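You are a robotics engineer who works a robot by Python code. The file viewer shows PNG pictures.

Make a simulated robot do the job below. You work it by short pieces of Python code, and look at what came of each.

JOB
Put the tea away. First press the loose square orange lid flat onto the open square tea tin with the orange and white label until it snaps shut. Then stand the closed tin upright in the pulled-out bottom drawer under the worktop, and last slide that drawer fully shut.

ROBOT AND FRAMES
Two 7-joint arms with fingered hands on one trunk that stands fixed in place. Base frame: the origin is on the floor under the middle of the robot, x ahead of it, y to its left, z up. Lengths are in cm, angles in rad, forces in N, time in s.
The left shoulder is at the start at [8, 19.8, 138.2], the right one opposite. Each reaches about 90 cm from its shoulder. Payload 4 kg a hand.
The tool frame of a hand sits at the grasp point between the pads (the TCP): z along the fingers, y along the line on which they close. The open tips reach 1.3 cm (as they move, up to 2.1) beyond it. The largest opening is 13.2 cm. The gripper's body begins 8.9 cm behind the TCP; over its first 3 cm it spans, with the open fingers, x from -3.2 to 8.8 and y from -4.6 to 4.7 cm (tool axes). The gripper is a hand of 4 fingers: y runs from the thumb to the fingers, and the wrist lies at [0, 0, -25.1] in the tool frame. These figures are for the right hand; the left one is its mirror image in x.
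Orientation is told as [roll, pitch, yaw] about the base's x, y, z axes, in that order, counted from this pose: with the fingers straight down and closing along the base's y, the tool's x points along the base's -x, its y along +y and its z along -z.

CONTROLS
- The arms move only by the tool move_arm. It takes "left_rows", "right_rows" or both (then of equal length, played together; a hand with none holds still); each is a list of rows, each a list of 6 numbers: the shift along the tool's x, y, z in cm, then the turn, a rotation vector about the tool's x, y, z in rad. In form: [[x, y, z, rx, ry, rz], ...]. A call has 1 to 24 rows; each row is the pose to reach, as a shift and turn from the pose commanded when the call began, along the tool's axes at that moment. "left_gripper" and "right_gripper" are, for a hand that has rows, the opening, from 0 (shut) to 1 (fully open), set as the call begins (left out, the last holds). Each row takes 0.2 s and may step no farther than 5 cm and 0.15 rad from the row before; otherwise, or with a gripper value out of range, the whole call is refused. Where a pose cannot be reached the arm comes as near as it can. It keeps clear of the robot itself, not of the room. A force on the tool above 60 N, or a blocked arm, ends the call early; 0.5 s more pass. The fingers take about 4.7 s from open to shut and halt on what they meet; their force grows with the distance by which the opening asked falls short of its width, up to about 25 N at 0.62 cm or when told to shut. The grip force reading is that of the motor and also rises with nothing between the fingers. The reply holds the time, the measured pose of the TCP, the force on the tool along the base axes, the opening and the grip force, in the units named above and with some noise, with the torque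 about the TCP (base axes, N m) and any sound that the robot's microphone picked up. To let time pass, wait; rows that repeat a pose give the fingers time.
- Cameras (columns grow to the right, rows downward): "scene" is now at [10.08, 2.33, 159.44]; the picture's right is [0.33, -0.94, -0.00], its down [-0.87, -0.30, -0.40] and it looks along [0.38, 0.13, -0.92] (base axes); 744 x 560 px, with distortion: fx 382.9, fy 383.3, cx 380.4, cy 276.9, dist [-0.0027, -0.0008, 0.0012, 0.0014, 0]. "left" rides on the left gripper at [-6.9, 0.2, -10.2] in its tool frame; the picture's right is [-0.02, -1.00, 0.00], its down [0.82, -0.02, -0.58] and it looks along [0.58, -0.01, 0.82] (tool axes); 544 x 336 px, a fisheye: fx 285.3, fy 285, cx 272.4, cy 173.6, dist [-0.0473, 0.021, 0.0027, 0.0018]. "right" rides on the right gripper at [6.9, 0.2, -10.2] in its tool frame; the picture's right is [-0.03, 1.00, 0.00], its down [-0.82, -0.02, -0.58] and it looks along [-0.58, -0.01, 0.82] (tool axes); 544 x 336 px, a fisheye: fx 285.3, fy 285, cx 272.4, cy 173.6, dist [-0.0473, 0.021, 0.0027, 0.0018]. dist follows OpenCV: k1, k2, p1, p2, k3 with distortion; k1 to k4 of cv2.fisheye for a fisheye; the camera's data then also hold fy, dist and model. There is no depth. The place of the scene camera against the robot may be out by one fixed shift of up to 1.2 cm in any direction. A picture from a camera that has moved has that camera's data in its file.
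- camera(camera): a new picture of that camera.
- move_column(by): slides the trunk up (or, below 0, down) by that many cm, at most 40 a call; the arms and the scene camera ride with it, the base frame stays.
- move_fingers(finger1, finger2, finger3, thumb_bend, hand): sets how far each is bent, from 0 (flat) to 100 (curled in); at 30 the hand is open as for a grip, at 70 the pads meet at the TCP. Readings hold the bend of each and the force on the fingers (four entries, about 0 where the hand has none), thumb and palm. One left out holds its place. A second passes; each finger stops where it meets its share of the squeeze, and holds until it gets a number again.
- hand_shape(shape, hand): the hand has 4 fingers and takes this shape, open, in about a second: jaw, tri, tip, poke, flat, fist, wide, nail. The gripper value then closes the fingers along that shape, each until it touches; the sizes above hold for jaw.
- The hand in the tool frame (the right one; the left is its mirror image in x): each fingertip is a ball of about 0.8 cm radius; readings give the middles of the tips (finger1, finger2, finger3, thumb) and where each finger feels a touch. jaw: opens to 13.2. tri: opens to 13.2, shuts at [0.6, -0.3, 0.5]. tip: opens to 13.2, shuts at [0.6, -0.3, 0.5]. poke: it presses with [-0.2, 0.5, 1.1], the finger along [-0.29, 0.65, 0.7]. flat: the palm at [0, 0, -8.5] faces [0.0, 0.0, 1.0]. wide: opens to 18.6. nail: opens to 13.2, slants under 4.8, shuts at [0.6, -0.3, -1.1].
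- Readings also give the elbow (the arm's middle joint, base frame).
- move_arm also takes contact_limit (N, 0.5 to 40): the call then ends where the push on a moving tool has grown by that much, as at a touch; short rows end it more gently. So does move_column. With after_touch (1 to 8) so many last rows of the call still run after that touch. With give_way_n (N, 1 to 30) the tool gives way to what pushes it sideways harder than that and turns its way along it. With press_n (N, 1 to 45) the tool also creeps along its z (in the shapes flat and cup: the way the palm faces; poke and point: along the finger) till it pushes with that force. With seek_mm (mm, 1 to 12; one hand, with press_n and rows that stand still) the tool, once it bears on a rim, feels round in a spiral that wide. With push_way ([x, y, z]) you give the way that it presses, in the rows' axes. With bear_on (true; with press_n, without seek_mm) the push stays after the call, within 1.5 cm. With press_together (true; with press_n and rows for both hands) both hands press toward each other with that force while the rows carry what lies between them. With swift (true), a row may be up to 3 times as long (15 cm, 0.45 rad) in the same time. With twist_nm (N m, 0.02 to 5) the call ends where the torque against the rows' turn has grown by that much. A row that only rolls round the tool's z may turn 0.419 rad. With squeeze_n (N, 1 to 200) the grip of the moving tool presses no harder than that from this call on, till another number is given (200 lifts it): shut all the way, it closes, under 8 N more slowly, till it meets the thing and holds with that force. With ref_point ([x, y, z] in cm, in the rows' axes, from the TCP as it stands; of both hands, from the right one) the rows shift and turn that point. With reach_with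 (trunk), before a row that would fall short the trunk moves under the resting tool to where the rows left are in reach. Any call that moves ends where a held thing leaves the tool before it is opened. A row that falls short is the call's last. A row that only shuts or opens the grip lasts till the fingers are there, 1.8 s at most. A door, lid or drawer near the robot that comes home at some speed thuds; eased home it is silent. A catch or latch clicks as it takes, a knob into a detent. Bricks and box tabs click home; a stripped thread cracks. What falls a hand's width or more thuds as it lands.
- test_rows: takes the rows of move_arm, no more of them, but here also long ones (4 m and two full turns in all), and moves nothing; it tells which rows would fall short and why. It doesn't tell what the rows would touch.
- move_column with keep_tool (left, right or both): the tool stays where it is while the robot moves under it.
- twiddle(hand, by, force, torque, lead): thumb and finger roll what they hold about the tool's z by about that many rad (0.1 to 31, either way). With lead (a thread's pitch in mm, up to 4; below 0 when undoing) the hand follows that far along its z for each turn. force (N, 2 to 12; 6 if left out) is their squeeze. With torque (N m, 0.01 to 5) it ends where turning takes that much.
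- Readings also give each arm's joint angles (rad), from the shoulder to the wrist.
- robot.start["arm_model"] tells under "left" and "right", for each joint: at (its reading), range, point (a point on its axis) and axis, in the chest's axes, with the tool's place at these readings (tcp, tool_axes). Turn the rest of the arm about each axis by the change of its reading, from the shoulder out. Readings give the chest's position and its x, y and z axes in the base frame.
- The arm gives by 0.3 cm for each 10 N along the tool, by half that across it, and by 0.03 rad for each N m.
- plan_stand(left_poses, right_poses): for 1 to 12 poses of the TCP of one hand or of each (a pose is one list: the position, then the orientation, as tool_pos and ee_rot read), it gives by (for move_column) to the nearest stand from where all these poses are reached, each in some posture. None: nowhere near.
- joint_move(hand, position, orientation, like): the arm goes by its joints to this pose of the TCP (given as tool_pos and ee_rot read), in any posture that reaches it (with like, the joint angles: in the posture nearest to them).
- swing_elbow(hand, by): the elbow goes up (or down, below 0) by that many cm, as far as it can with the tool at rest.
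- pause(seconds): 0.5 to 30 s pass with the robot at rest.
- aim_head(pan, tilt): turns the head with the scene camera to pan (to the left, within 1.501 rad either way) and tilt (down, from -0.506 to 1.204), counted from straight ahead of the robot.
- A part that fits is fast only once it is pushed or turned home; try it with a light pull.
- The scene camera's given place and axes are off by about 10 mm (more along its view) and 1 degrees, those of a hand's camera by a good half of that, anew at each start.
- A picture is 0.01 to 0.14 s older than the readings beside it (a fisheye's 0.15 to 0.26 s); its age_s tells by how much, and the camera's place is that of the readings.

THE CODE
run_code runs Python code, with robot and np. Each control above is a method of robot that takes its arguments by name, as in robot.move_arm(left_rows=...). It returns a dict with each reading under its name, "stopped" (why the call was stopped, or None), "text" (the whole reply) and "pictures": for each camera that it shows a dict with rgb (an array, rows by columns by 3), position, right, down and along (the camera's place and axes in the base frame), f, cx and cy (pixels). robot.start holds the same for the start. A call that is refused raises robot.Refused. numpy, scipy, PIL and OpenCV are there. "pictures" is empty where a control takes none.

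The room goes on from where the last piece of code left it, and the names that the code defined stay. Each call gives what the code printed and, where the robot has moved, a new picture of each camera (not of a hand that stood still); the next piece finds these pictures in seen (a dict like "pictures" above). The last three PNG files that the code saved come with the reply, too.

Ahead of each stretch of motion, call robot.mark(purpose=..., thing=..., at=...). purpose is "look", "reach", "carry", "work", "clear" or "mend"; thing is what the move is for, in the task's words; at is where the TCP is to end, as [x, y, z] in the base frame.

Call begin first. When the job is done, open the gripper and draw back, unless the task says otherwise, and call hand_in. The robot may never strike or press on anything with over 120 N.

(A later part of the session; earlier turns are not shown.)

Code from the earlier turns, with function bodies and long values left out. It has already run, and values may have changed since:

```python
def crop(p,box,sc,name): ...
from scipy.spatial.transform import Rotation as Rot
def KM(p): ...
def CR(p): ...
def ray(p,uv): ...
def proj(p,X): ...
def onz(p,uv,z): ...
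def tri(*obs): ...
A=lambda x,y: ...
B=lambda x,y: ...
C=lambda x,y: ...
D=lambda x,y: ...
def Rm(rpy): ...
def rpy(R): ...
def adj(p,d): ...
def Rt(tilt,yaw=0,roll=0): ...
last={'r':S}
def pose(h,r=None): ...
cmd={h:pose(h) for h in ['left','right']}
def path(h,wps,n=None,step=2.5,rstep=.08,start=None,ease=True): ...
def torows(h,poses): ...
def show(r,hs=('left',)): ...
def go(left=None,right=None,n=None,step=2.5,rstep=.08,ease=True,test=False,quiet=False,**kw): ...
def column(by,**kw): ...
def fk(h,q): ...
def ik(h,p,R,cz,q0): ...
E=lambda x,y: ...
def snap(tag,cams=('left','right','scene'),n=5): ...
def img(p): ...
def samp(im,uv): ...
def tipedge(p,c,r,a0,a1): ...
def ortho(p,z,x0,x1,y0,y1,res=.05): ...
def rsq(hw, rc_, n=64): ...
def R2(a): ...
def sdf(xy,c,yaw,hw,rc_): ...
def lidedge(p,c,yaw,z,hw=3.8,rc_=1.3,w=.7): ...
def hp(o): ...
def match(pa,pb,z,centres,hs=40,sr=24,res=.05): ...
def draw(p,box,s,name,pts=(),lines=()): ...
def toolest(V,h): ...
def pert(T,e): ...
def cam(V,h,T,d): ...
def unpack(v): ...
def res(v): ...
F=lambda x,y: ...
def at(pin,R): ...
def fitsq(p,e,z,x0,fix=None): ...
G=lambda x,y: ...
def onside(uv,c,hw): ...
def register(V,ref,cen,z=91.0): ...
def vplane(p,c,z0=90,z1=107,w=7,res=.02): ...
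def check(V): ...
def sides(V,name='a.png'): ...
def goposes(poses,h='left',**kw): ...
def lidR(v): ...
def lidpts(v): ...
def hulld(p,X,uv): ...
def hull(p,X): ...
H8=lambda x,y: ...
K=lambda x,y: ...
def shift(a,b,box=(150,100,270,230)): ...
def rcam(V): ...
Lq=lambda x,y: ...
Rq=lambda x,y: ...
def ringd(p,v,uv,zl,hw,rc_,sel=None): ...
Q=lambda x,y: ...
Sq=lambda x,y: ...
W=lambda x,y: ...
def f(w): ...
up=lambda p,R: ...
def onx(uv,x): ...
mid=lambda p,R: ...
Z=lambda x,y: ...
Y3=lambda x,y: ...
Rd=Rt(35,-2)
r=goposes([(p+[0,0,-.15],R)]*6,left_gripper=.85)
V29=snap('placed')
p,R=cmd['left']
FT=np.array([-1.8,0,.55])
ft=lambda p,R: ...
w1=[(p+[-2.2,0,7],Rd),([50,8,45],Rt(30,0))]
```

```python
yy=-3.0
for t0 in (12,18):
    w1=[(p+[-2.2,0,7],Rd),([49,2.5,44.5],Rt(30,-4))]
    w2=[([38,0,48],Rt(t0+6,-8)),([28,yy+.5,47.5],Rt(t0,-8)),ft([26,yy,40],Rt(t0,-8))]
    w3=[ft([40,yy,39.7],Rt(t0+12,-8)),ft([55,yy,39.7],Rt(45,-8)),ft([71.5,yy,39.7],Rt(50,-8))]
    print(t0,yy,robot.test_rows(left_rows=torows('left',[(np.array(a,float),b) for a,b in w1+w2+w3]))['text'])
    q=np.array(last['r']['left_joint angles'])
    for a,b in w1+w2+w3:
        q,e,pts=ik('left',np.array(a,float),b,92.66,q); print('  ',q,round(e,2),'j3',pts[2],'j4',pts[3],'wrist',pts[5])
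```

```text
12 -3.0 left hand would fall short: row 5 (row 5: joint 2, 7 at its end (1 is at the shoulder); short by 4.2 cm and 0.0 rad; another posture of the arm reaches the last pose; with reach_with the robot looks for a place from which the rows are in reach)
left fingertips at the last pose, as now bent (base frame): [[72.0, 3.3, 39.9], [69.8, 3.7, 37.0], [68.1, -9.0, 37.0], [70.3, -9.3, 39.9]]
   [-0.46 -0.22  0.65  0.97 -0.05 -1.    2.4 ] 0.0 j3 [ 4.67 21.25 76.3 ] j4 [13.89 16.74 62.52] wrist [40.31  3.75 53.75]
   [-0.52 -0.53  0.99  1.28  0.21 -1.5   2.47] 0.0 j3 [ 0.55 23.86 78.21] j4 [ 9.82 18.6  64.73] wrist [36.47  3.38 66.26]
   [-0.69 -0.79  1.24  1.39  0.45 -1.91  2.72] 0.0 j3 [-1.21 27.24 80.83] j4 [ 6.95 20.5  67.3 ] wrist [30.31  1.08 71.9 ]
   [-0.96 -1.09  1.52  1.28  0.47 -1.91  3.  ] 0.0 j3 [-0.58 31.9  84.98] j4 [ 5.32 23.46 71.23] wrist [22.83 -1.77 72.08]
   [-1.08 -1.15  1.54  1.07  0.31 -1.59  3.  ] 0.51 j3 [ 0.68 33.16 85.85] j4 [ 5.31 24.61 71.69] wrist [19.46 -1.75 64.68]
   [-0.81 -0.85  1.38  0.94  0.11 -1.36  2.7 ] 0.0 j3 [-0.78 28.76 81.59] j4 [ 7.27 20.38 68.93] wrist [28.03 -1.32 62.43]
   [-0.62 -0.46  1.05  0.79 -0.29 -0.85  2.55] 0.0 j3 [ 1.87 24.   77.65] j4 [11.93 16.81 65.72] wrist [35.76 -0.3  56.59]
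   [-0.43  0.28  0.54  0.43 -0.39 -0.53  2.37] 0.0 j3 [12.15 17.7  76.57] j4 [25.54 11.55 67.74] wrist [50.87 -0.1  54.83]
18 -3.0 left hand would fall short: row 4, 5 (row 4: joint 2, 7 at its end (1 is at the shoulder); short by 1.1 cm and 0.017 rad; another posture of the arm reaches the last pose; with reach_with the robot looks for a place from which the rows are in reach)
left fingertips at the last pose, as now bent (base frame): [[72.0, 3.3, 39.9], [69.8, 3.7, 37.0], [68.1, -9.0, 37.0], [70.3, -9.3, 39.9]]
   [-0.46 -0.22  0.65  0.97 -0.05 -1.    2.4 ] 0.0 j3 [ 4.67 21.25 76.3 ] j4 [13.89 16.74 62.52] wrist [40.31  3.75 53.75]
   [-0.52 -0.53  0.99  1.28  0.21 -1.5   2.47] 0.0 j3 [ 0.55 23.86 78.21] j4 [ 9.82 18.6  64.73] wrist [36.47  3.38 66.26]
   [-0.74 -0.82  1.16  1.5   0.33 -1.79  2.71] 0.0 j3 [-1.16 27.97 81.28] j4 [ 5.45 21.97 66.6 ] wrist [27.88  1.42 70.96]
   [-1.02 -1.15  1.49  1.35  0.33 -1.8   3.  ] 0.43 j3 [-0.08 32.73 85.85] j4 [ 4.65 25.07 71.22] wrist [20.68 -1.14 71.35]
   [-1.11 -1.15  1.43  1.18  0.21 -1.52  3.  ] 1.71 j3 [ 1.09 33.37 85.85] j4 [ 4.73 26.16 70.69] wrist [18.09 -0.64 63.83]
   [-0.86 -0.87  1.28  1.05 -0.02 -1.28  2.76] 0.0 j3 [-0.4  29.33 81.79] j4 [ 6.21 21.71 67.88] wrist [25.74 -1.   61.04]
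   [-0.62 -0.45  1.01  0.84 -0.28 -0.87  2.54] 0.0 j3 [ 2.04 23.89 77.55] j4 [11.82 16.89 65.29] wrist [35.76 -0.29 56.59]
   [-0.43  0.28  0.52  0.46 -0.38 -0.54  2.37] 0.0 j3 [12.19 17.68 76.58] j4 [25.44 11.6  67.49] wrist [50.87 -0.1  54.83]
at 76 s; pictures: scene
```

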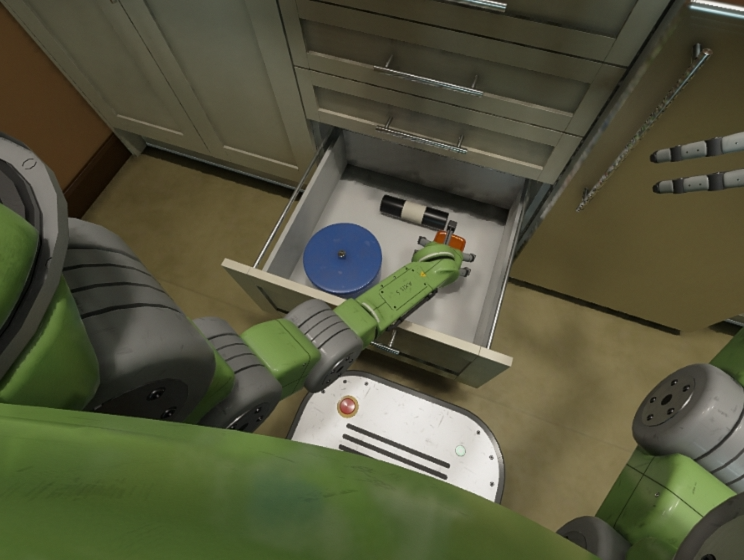

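```python
Rr=lambda t,y,a:Rot.from_euler('x',-a,degrees=True).as_matrix()@Rt(t,y)
yy=-2.5
for t0,yw,a_ in ((15,-10,20),(15,-15,15),(12,-10,25)):
    w1=[(p+[-2.2,0,7],Rd),([49,2.5,44.5],Rr(30,-5,4))]
    w2=[([38,0,48],Rr(t0+6,yw,a_*.6)),([28,yy+.5,47.5],Rr(t0,yw,a_)),ft([26,yy,40],Rr(t0,yw,a_))]
    w3=[ft([40,yy,39.7],Rr(t0+14,yw,a_)),ft([55,yy,39.7],Rr(45,-5,a_)),ft([71.5,yy,39.7],Rr(50,0,a_))]
    print(t0,yw,a_,robot.test_rows(left_rows=torows('left',[(np.array(a,float),b) for a,b in w1+w2+w3]))['text'])
    q=np.array(last['r']['left_joint angles'])
    for a,b in w1+w2+w3:
        q,e,pts=ik('left',np.array(a,float),b,92.66,q); print('  ',q,round(e,2),'j3',pts[2],'j4',pts[3],'wrist',pts[5])
```

```text
15 -10 20 every row is in reach
left fingertips at the last pose, as now bent (base frame): [[71.2, 3.5, 37.7], [68.9, 2.6, 35.0], [69.0, -9.4, 39.4], [71.2, -8.4, 42.1]]
   [-0.46 -0.22  0.65  0.97 -0.05 -1.    2.4 ] 0.0 j3 [ 4.67 21.25 76.3 ] j4 [13.89 16.74 62.52] wrist [40.31  3.75 53.75]
   [-0.47 -0.56  0.98  1.31  0.28 -1.45  2.4 ] 0.0 j3 [ 0.05 23.66 78.41] j4 [ 9.15 19.05 64.58] wrist [36.48  5.11 66.13]
   [-0.56 -0.88  1.12  1.58  0.52 -1.64  2.49] 0.0 j3 [-3.03 26.5  81.97] j4 [ 3.32 22.56 66.5 ] wrist [29.13  6.41 70.62]
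   [-0.73 -1.12  1.06  1.79  0.56 -1.53  2.62] 0.0 j3 [-3.27 29.74 85.28] j4 [-1.19 27.91 68.33] wrist [21.6   7.36 69.92]
   [-0.91 -1.08  0.9   1.7   0.38 -1.23  2.68] 0.0 j3 [-1.22 31.33 84.83] j4 [-0.92 31.02 67.65] wrist [17.74  7.19 62.37]
   [-0.6  -0.79  0.8   1.51  0.33 -1.02  2.34] 0.0 j3 [-1.95 26.42 80.91] j4 [ 1.19 24.32 64.15] wrist [26.19  7.17 59.15]
   [-0.49 -0.38  0.63  1.22  0.06 -0.7   2.37] 0.0 j3 [ 2.43 22.59 77.1 ] j4 [ 9.21 19.   61.73] wrist [35.64  4.87 54.99]
   [-0.38  0.29  0.32  0.72 -0.08 -0.48  2.38] 0.0 j3 [12.34 17.89 76.6 ] j4 [23.98 13.28 64.83] wrist [50.67  2.68 53.92]
15 -15 15 every row is in reach
left fingertips at the last pose, as now bent (base frame): [[71.1, 3.7, 38.2], [68.9, 3.0, 35.5], [69.0, -9.3, 38.8], [71.2, -8.6, 41.5]]
   [-0.46 -0.22  0.65  0.97 -0.05 -1.    2.4 ] 0.0 j3 [ 4.67 21.25 76.3 ] j4 [13.89 16.74 62.52] wrist [40.31  3.75 53.75]
   [-0.47 -0.56  0.98  1.31  0.28 -1.45  2.4 ] 0.0 j3 [ 0.05 23.66 78.41] j4 [ 9.15 19.05 64.58] wrist [36.48  5.11 66.13]
   [-0.57 -0.87  1.12  1.57  0.52 -1.67  2.41] 0.0 j3 [-2.84 26.55 81.8 ] j4 [ 3.7  22.39 66.47] wrist [29.3   5.97 70.81]
   [-0.79 -1.09  1.1   1.76  0.53 -1.62  2.61] 0.0 j3 [-2.62 30.18 84.94] j4 [ 0.05 27.57 68.17] wrist [21.72  5.91 70.51]
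   [-0.95 -1.07  0.93  1.68  0.36 -1.33  2.67] 0.0 j3 [-0.67 31.57 84.57] j4 [ 0.13 30.55 67.44] wrist [17.9   5.9  62.95]
   [-0.62 -0.79  0.82  1.51  0.31 -1.07  2.27] 0.0 j3 [-1.78 26.52 80.83] j4 [ 1.64 24.14 64.17] wrist [26.45  6.6  59.61]
   [-0.53 -0.37  0.64  1.21 -0.04 -0.78  2.45] 0.0 j3 [ 2.73 22.69 77.02] j4 [ 9.66 18.67 61.82] wrist [35.64  3.51 55.57]
   [-0.4   0.3   0.31  0.72 -0.2  -0.54  2.47] 0.0 j3 [12.56 17.66 76.69] j4 [24.19 12.72 65.05] wrist [50.67  1.42 54.31]
12 -10 25 every row is in reach
left fingertips at the last pose, as now bent (base frame): [[71.2, 3.3, 37.2], [68.9, 2.2, 34.6], [69.0, -9.4, 40.0], [71.2, -8.2, 42.6]]
   [-0.46 -0.22  0.65  0.97 -0.05 -1.    2.4 ] 0.0 j3 [ 4.67 21.25 76.3 ] j4 [13.89 16.74 62.52] wrist [40.31  3.75 53.75]
   [-0.47 -0.56  0.98  1.31  0.28 -1.45  2.4 ] 0.0 j3 [ 0.05 23.66 78.41] j4 [ 9.15 19.05 64.58] wrist [36.48  5.11 66.13]
   [-0.5  -0.87  1.14  1.56  0.63 -1.68  2.45] 0.0 j3 [-3.36 25.77 81.86] j4 [ 3.6  22.03 66.61] wrist [30.35  7.49 70.74]
   [-0.61 -1.12  1.06  1.78  0.71 -1.52  2.48] 0.0 j3 [-4.44 28.31 85.33] j4 [-2.28 26.85 68.35] wrist [22.86  9.21 69.39]
   [-0.77 -1.09  0.89  1.7   0.54 -1.2   2.47] 0.0 j3 [-2.84 29.98 84.98] j4 [-2.75 29.95 67.8 ] wrist [19.01  9.08 61.91]
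   [-0.51 -0.79  0.8   1.51  0.52 -1.03  2.19] 0.0 j3 [-2.52 25.43 80.88] j4 [ 0.82 23.62 64.12] wrist [27.32  8.95 58.96]
   [-0.45 -0.39  0.62  1.21  0.18 -0.62  2.27] 0.0 j3 [ 2.19 22.45 77.16] j4 [ 8.83 19.24 61.65] wrist [35.64  6.17 54.29]
   [-0.35  0.27  0.32  0.72  0.08 -0.42  2.26] 0.0 j3 [12.2  18.07 76.54] j4 [23.84 13.79 64.66] wrist [50.67  3.9  53.41]
at 76 s; pictures: scene
```

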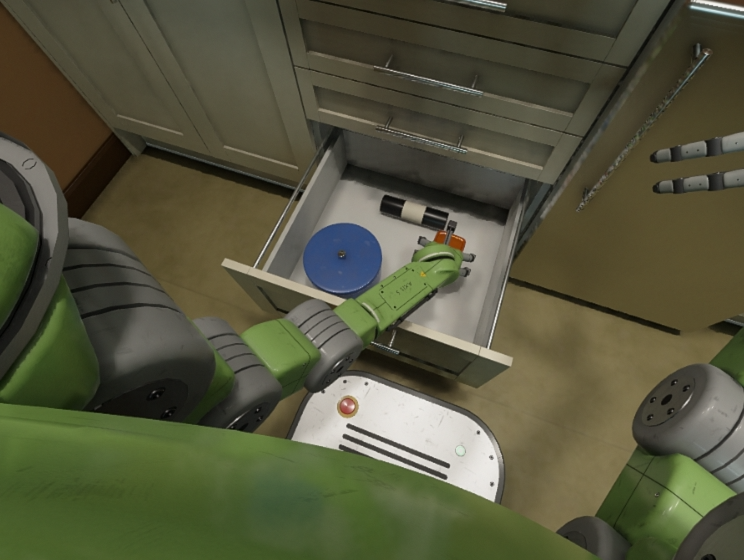

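```python
cmd['left']=(np.array([56.7,3.3,26.2]),Rd); p=cmd['left'][0]
r=go(left=[(p+[-1.8,0,6.5],Rd),([52,3,40],Rr(33,-3,2))],n=9)
V30=snap('out',n=3)
crop(V30['left'],(0,0,544,336),2,'a.png'); crop(V30['scene'],(280,130,560,400),4,'b.png')
R_s=Rr(17,-5,20)
w2=[([46,2,45.8],Rr(28,-4,7)),([37,0,47.8],Rr(22,-5,14)),([27.5,-2,47.3],R_s),ft([26.2,yy,44.5],R_s),ft([26.4,yy,40.2],R_s)]
w2=[(np.array(a,float),b) for a,b in w2]
ps=path('left',w2,n=22)
tt=robot.test_rows(left_rows=torows('left',ps))['text']; print(tt)
cl=[]
for i,(a,b) in enumerate(ps):
    hw=max(1.,6.4-1.3*.2*i); tp_=np.array([[sx*1.8,sy*hw,.55] for sx in (1,-1) for sy in (1,-1)])@b.T+a
    cl.append(np.hypot(np.maximum(abs(tp_[:,0]-30.4)-1,0),np.maximum(tp_[:,2]-42.8,0)).min()-1.05)
print(np.array(cl))
if 'every row' in tt and min(cl)>1 and not r['stopped']:
    robot.mark(purpose='reach',thing='front of the bottom drawer',at=[float(x) for x in ps[-1][0]])
    r=goposes(ps,left_gripper=.12)
    V31=snap('behind')
```

```text
t 78.7 stopped: None chest [0.11, -0.08, 92.66]
  {'tool_pos': [52.11, 3.17, 40.13], 'ee_rot': [-0.041, -0.576, -0.03], 'ft_force': [0.0, 0.4, 0.3], 'moment': [0.01, -0.01, 0.02], 'grip_width': 11.21, 'gripper_force': 0.0, 'shape': 'jaw', 'bend': [36.0, 36.0, 36.0, 36.0], 'finger forces': [0.0, 0.1, 0.1, 0.0, 0.1, 0.1], 'fingertips': [[-1.79, 6.36, 0.57], [1.84, 6.4, 0.59], [1.83, -6.39, 0.66], [-1.89, -6.43, 0.55]], 'joint angles': [-0.466, -0.435, 0.873, 1.168, 0.124, -1.258, 2.4], 'elbow': [10.9, 18.23, 63.89]}
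  extra {"left joints allow a turn about the tool's z of": [5.411, -0.524]}
every row is in reach
left fingertips at the last pose, as now bent (base frame): [[26.9, 3.5, 38.0], [23.5, 3.3, 36.8], [22.4, -8.6, 41.2], [25.8, -8.5, 42.4]]
[17.41 16.66 15.74 14.66 13.48 12.2  10.77  9.23  7.66  5.84  4.09  2.55  1.8   1.73  2.24  2.59  2.26  2.24  2.02  1.99  1.95  1.86]
t 83.5 stopped: None chest [0.09, 0.01, 92.36]
  {'tool_pos': [24.41, -2.43, 40.2], 'ee_rot': [-0.366, -0.307, 0.027], 'ft_force': [0.2, 0.2, 0.5], 'moment': [-0.03, 0.0, -0.03], 'grip_width': 1.68, 'gripper_force': 0.1, 'shape': 'jaw', 'bend': [65.0, 65.0, 65.0, 65.0], 'finger forces': [0.0, 0.0, 0.1, 0.1, 0.0, 0.0], 'fingertips': [[-1.88, 1.65, 0.46], [1.81, 1.57, 0.5], [1.76, -1.56, 0.49], [-1.83, -1.58, 0.45]], 'joint angles': [-0.97, -1.098, 0.927, 1.695, 0.293, -1.236, 2.864], 'elbow': [0.2, 31.45, 67.4]}
  extra {"left joints allow a turn about the tool's z of": [5.934, 0.0]}
at 83 s; pictures: scene, left, a.png, b.png
```

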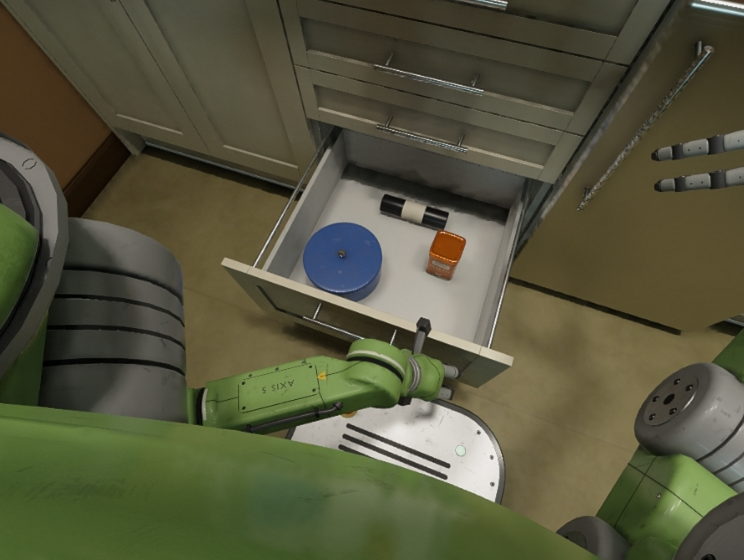

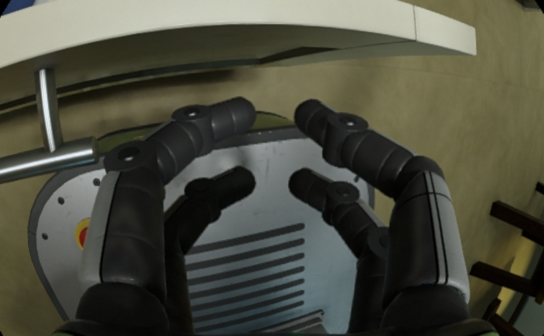

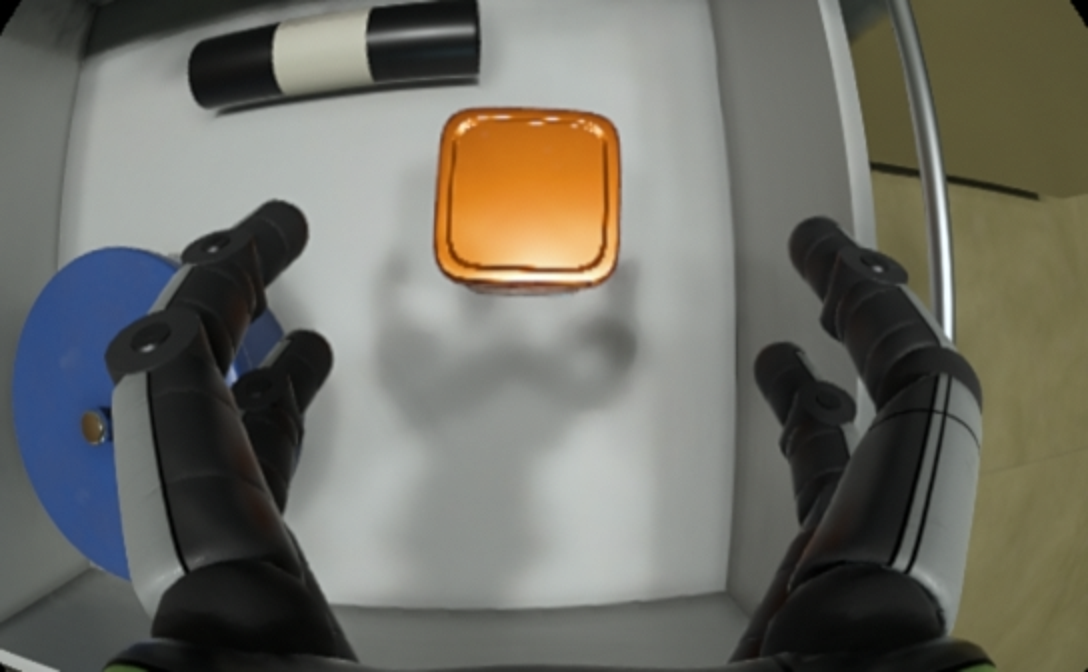

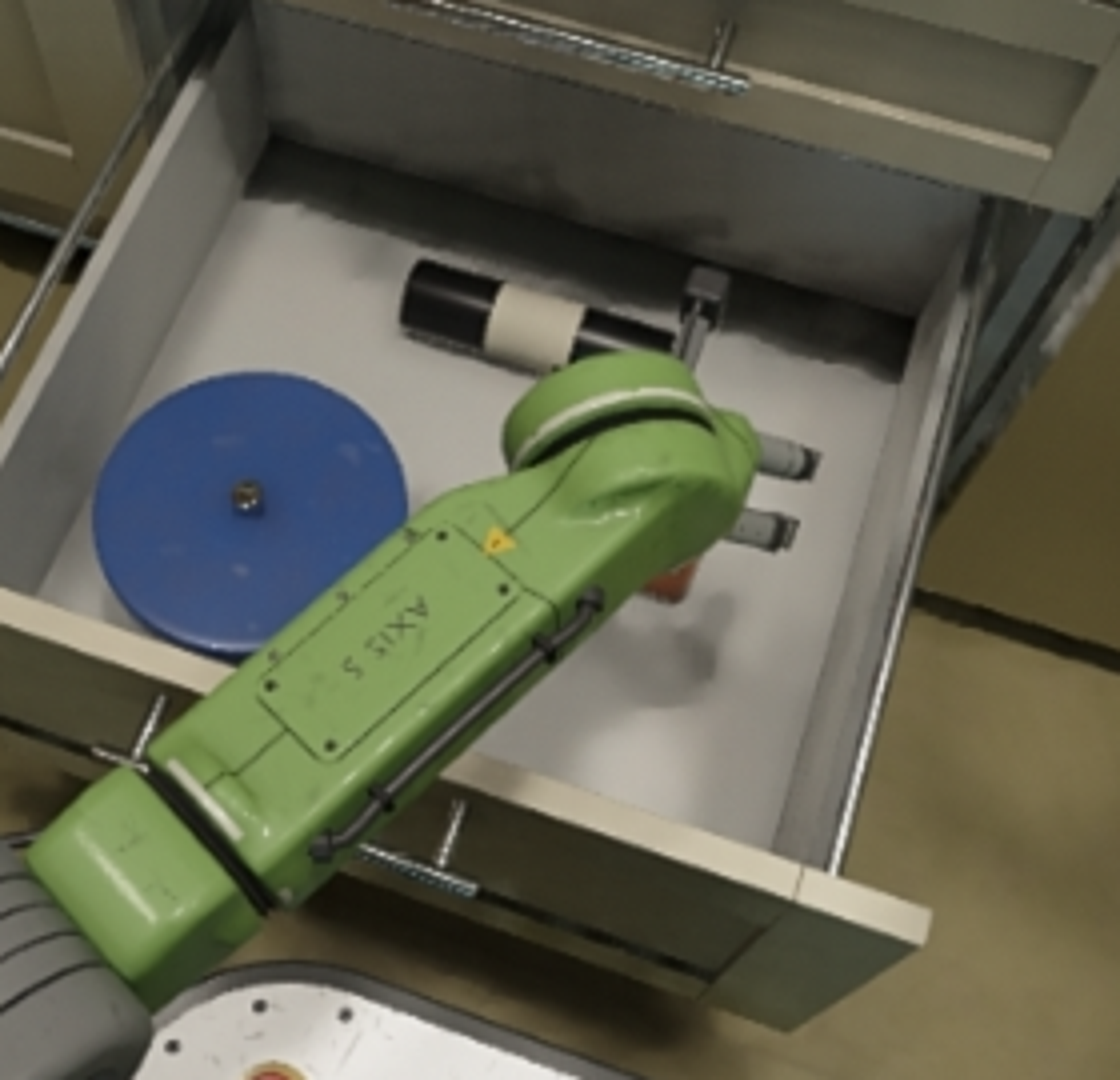

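```python
robot.mark(purpose='work',thing='slide the bottom drawer shut',at=[69.7,-2.5,38.8])
def pushpose(x):
    return ft([x,yy,40.2],Rr(np.interp(x,[26.4,40,58,68],[17,30,46,50]),np.interp(x,[26.4,60],[-5,0]),np.interp(x,[26.4,40,68],[20,19,12])))
ps=[pushpose(x) for x in 26.4+np.cumsum([.4,.4,.4,.3,.3,.3,.3,.4]+[.5]*12)]
print(robot.test_rows(left_rows=torows('left',ps))['text'])
r=goposes(ps,contact_limit=25)
V32=snap('push1',n=3)
crop(V32['scene'],(280,130,560,400),4,'b.png')
```

```text
every row is in reach
left fingertips at the last pose, as now bent (base frame): [[35.3, -1.0, 39.7], [32.0, -1.3, 38.1], [31.8, -4.4, 39.2], [35.0, -4.0, 40.7]]
t 88.0 stopped: None chest [0.0, -0.03, 92.1]
  {'tool_pos': [33.3, -2.43, 39.94], 'ee_rot': [-0.377, -0.434, 0.093], 'ft_force': [-5.1, -1.5, 0.5], 'moment': [-0.03, 0.01, 0.01], 'grip_width': 1.65, 'gripper_force': 0.1, 'shape': 'jaw', 'bend': [65.0, 65.0, 65.0, 65.0], 'finger forces': [4.7, 0.0, 0.0, 0.0, 0.1, 0.0], 'fingertips': [[-1.88, 1.65, 0.46], [1.81, 1.57, 0.5], [1.76, -1.56, 0.49], [-1.83, -1.58, 0.45]], 'touch': [[-2.33, 1.43, 1.37], None, None, None], 'joint angles': [-0.764, -0.922, 0.885, 1.599, 0.253, -1.171, 2.686], 'elbow': [0.49, 26.81, 64.84]}
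  extra {"left joints allow a turn about the tool's z of": [5.585, -0.175]}
at 88 s; pictures: scene, left, b.png
```

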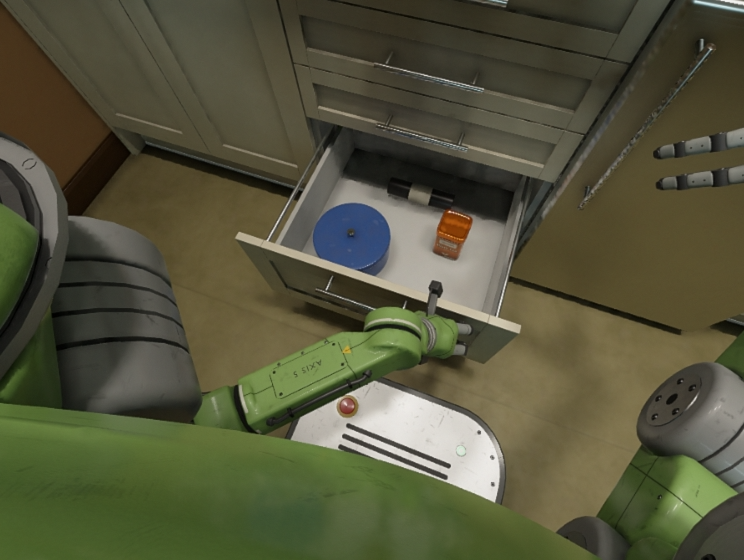

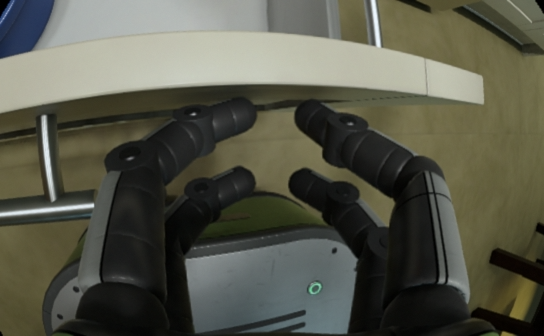

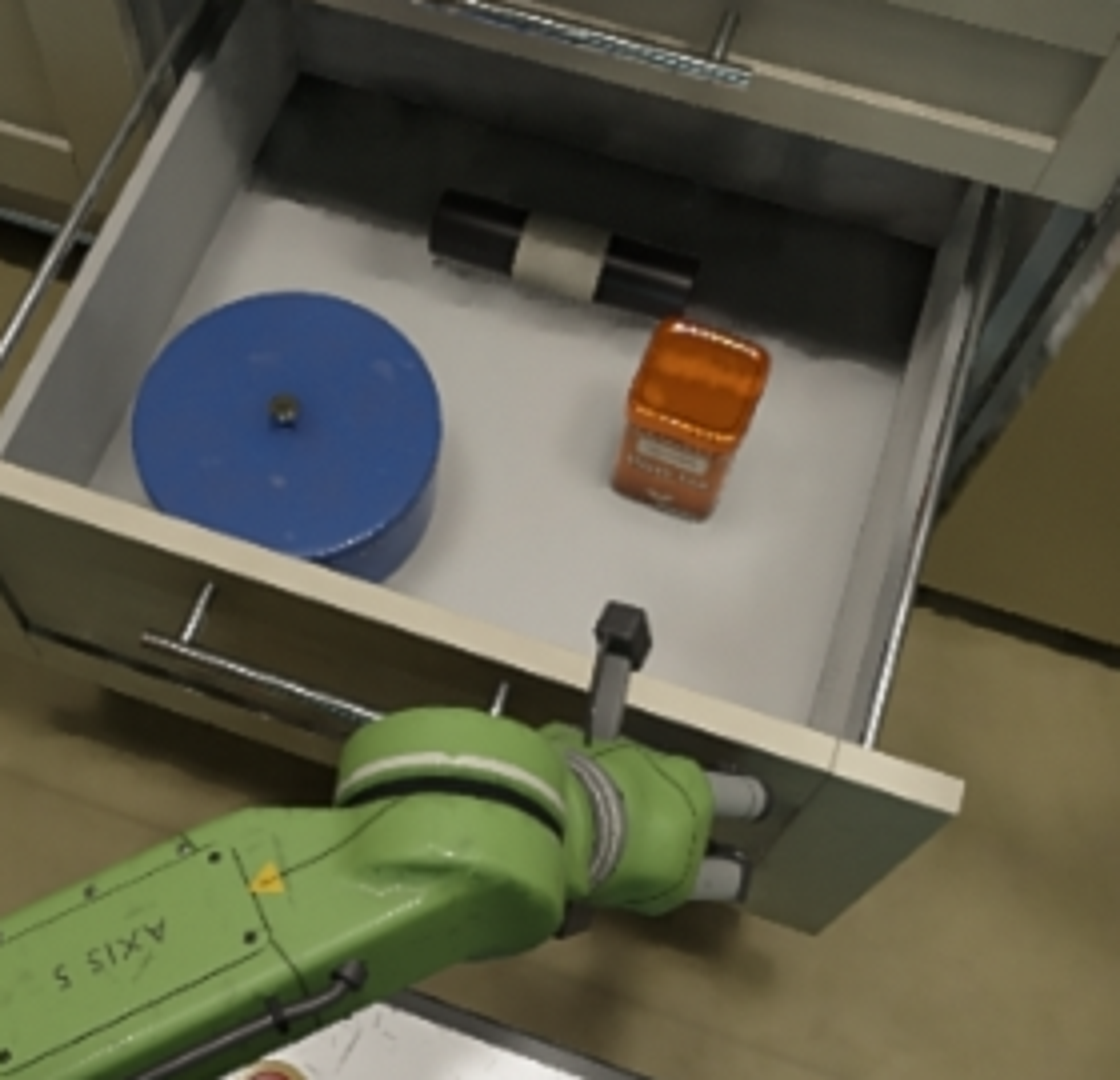

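```python
x0=35.2; w=np.r_[.3,.55,.8,np.ones(18),.8,.6,.4]; xs=x0+np.cumsum(w)/w.sum()*(66.5-x0)
ps=[pushpose(x) for x in xs]
tt=robot.test_rows(left_rows=torows('left',ps))['text']; print(tt)
if 'every row' in tt:
    r=goposes(ps)
    V33=snap('push2',n=3); crop(V33['scene'],(260,40,620,330),3,'a.png')
    if not r['stopped']:
        ps=[pushpose(x) for x in 66.5+np.cumsum([.45]*6+[.28]*16)]
        r=goposes(ps,contact_limit=14)
        V34=snap('shut'); crop(V34['scene'],(260,40,620,330),3,'b.png'); crop(V34['left'],(0,0,544,336),2,'c.png')
```

```text
every row is in reach
left fingertips at the last pose, as now bent (base frame): [[66.4, -1.0, 39.9], [64.1, -1.6, 37.2], [64.1, -4.7, 37.9], [66.4, -4.1, 40.6]]
t 93.3 stopped: None chest [0.22, -0.07, 91.95]
  {'tool_pos': [64.86, -2.8, 39.12], 'ee_rot': [-0.315, -0.835, 0.239], 'ft_force': [-4.5, 0.5, -1.1], 'moment': [-0.04, 0.0, 0.05], 'grip_width': 1.72, 'gripper_force': 0.0, 'shape': 'jaw', 'bend': [65.0, 65.0, 65.0, 65.0], 'finger forces': [2.9, 0.0, 0.0, 0.0, 1.3, 0.0], 'fingertips': [[-1.88, 1.65, 0.46], [1.81, 1.57, 0.5], [1.76, -1.56, 0.49], [-1.83, -1.58, 0.45]], 'touch': [[-2.3, 1.5, 1.44], None, None, [-2.29, -1.84, 1.36]], 'joint angles': [-0.471, 0.026, 0.538, 0.867, -0.216, -0.71, 2.553], 'elbow': [19.05, 14.18, 62.92]}
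  extra {"left joints allow a turn about the tool's z of": [5.585, -0.349]}
t 96.9 stopped: stopped in row 16 (left hand): the force on the tool changed by as much as was asked; the commanded pose now lies on the row's line, as far along as the tool got chest [0.23, -0.08, 91.95]
  {'tool_pos': [69.25, -2.92, 39.13], 'ee_rot': [-0.313, -0.847, 0.24], 'ft_force': [-4.3, -1.0, -0.5], 'moment': [0.04, -0.03, 0.03], 'grip_width': 1.61, 'gripper_force': 0.1, 'shape': 'jaw', 'bend': [66.0, 65.0, 65.0, 65.0], 'finger forces': [3.6, 0.0, 0.1, 0.1, 1.4, 0.0], 'fingertips': [[-1.79, 1.42, 0.48], [1.81, 1.57, 0.5], [1.76, -1.56, 0.49], [-1.83, -1.58, 0.45]], 'touch': [[-2.29, 1.39, 1.31], None, None, [-2.29, -1.64, 1.34]], 'joint angles': [-0.431, 0.225, 0.431, 0.716, -0.248, -0.62, 2.519], 'elbow': [23.13, 12.54, 64.51]}
  extra {"left joints allow a turn about the tool's z of": [5.76, -0.524], 'heard': 'click', 'stopped in row 16 (left hand)': "the force on the tool changed by as much as was asked; the commanded pose now lies on the row's line, as far along as the tool got"}
at 97 s; pictures: scene, left, a.png, b.png, c.png
```

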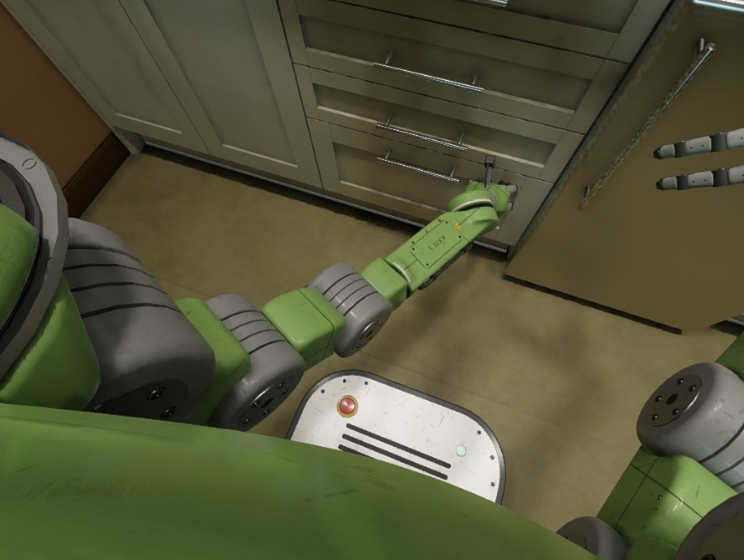

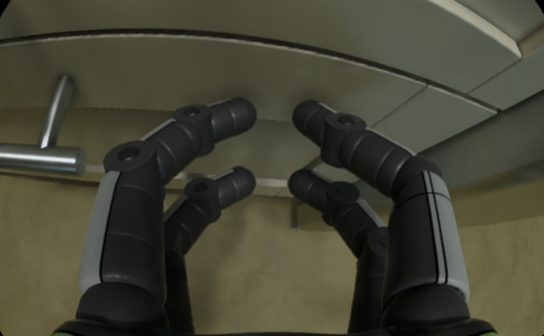

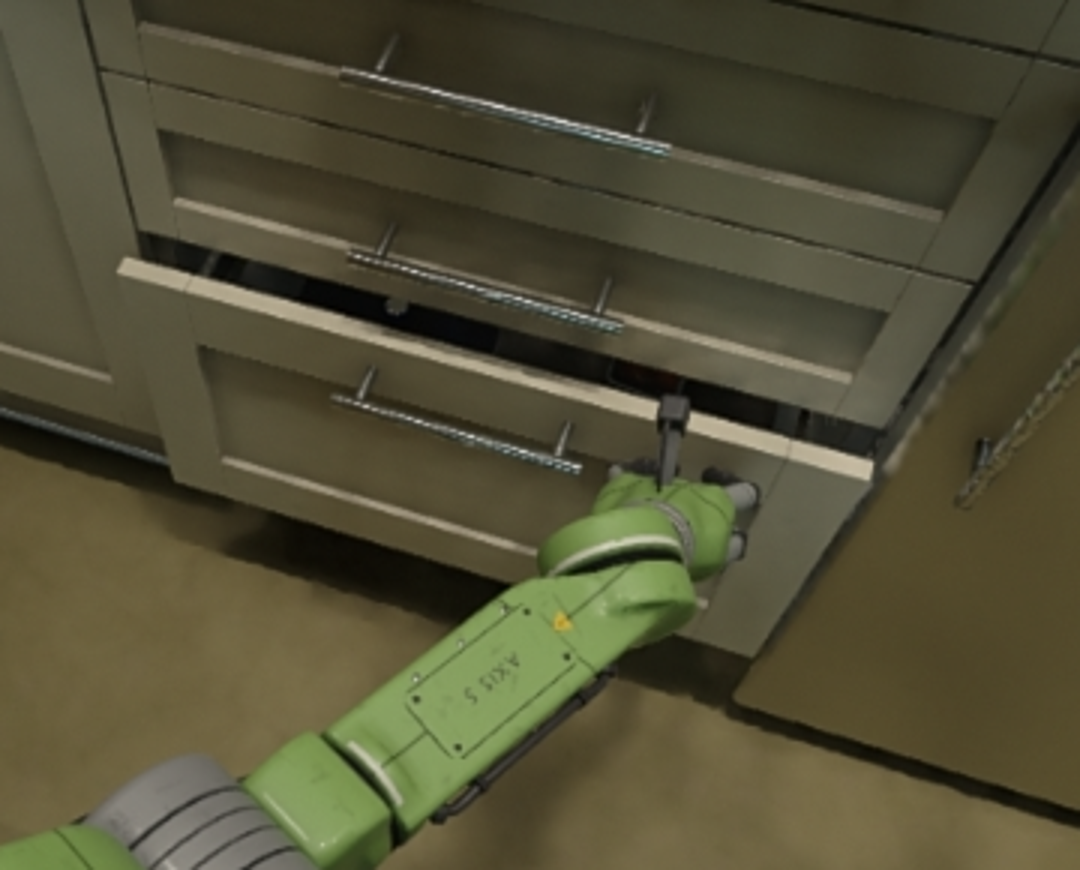

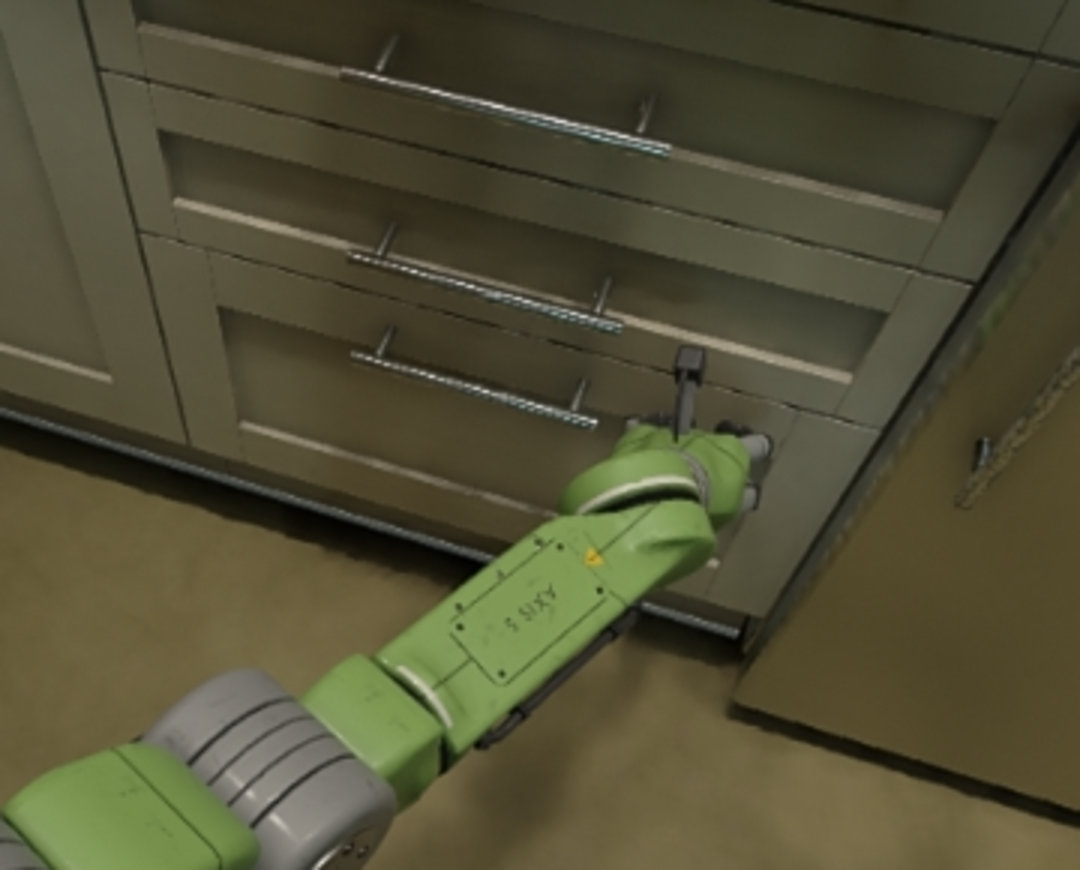

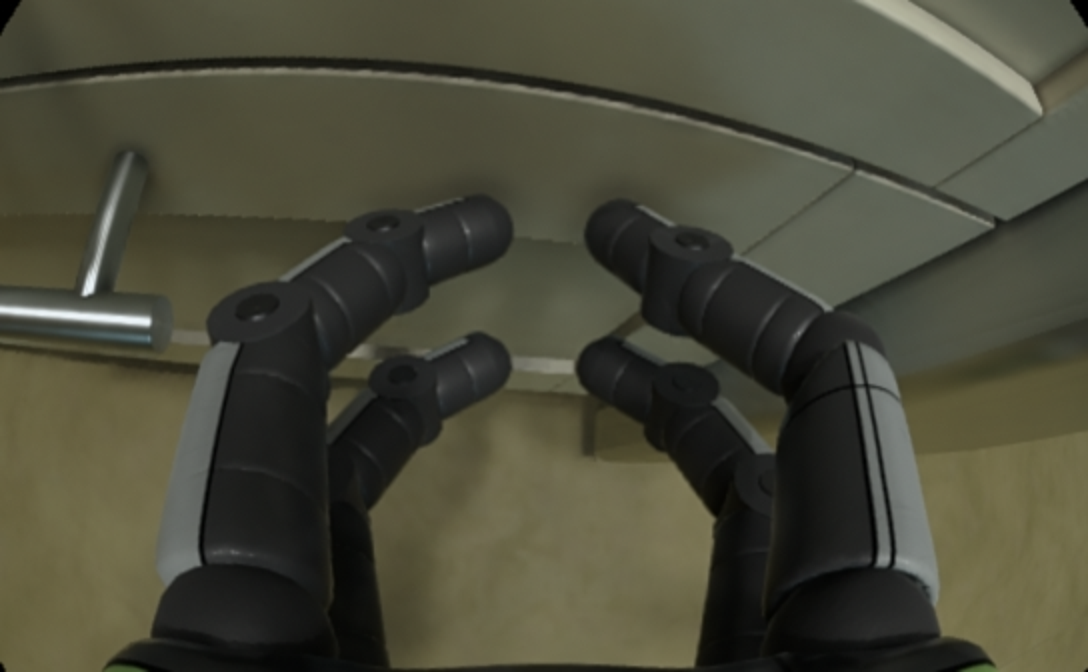

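```python
robot.mark(purpose='clear',thing='shut bottom drawer',at=[50,4,46])
p,R=cmd['left']
r=go(left=[(p+[-8,0,1],R),(np.array([50.,4,46]),Rr(38,0,5))],n=14,left_gripper=1.0)
V35=snap('end'); crop(V35['scene'],(260,40,620,330),3,'b.png'); crop(V35['left'],(0,0,544,336),2,'c.png')
print(r['text'][-300:])
```

```text
t 100.2 stopped: None chest [0.17, -0.05, 91.95]
  {'tool_pos': [50.06, 4.11, 46.03], 'ee_rot': [-0.117, -0.659, 0.071], 'ft_force': [-0.4, 1.0, 0.1], 'moment': [-0.02, 0.02, -0.02], 'grip_width': 13.11, 'gripper_force': 0.0, 'shape': 'jaw', 'bend': [30.0, 30.0, 30.0, 30.0], 'finger forces': [0.0, 0.0, 0.0, 0.0, 0.1, 0.0], 'fingertips': [[-1.79, 7.42, 0.48], [1.79, 7.45, 0.48], [1.76, -7.44, 0.52], [-1.73, -7.35, 0.48]], 'joint angles': [-0.476, -0.621, 0.958, 1.417, 0.131, -1.33, 2.484], 'elbow': [7.04, 20.1, 63.98]}
  extra {"left joints allow a turn about the tool's z of": [5.411, -0.524]}
9, -0.168]
right_elbow: [20.04, -24.69, 76.78]
left joints allow a turn about the tool's z of: [5.411, -0.524]
trunk travel left (down, up): [-33.0, 51.0]
chest position: [0.17, -0.05, 91.95]
chest axes: [[1.0, 0.0, -0.0015], [0.0, 1.0, 0.0005], [0.0015, -0.0005, 1.0]]
head pan, tilt: [0.333, 1.155]
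at 100 s; pictures: scene, left, b.png, c.png
```

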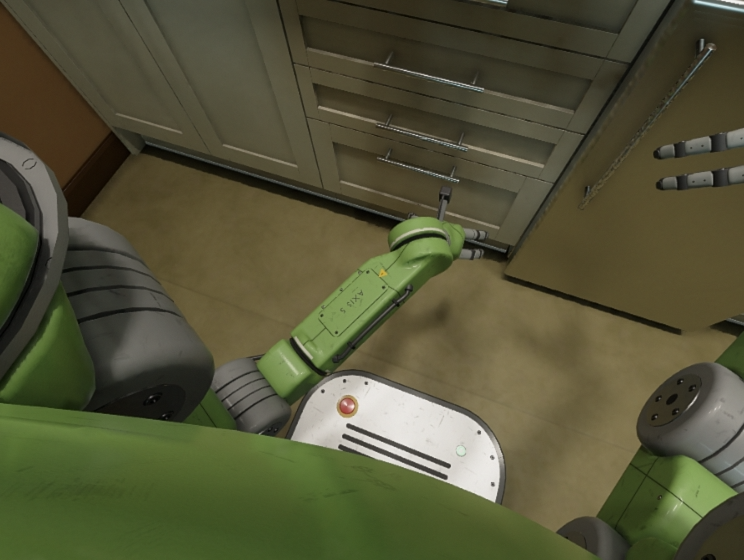

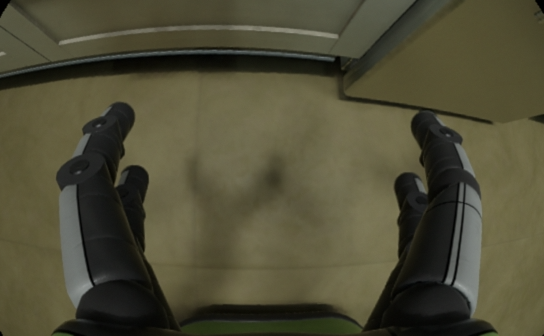

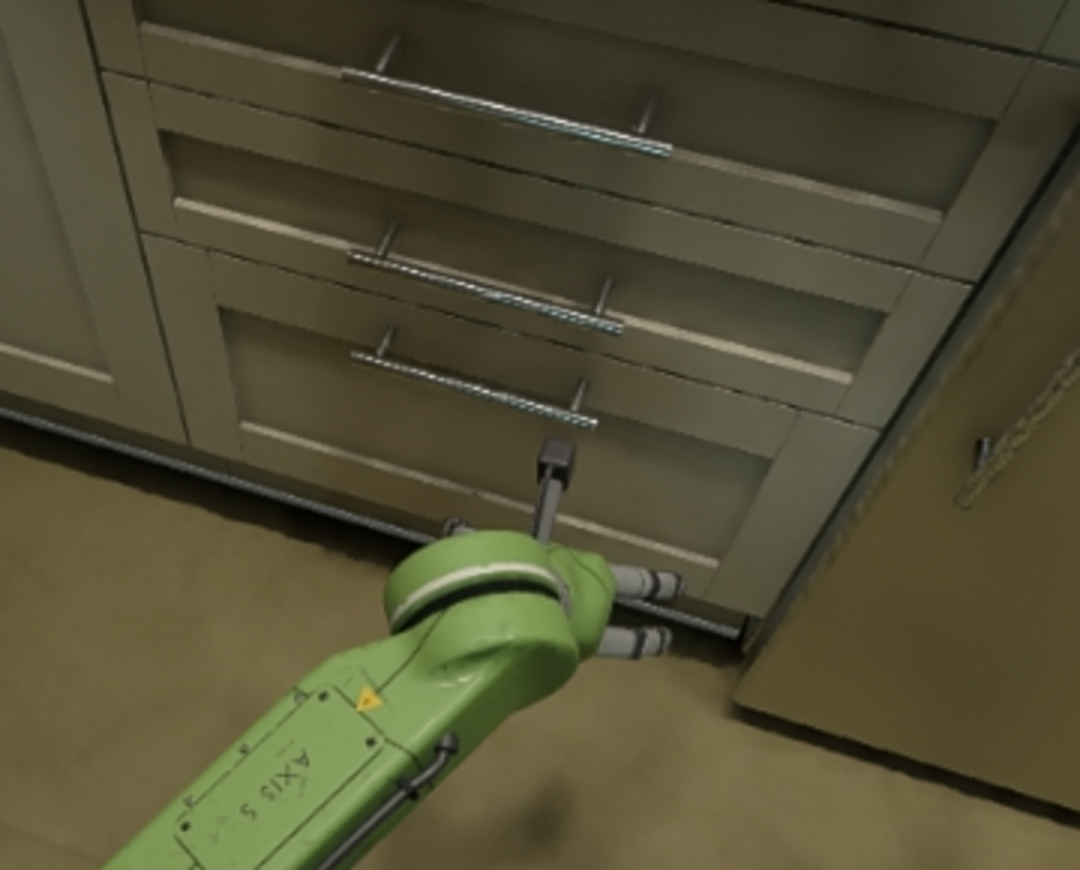

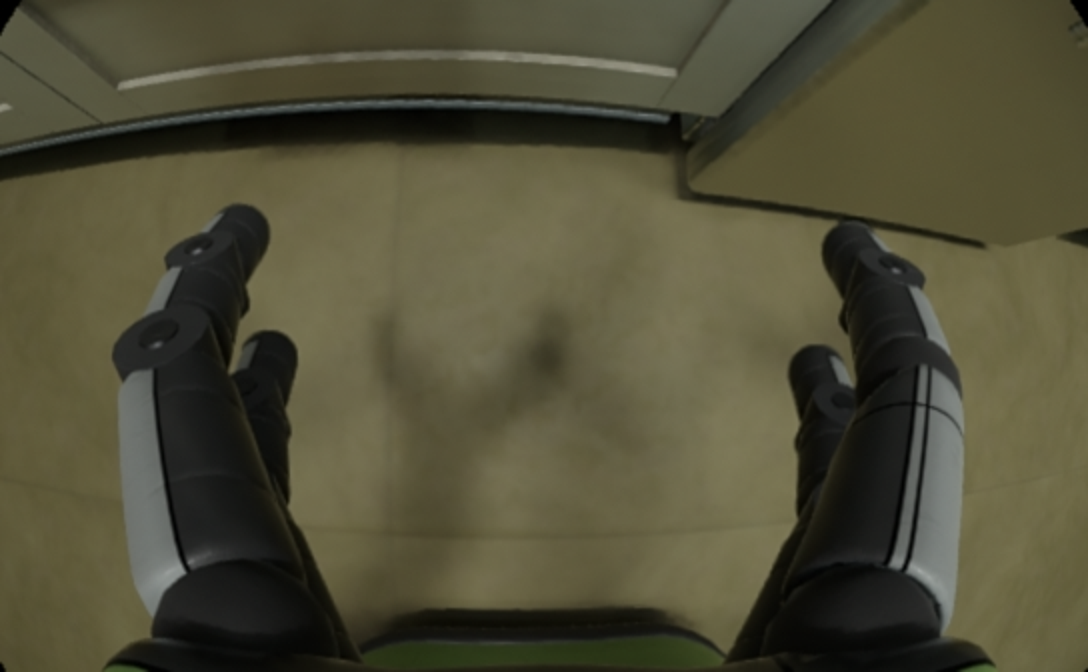

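Request:
hand_in()

```text
Handed in.
```

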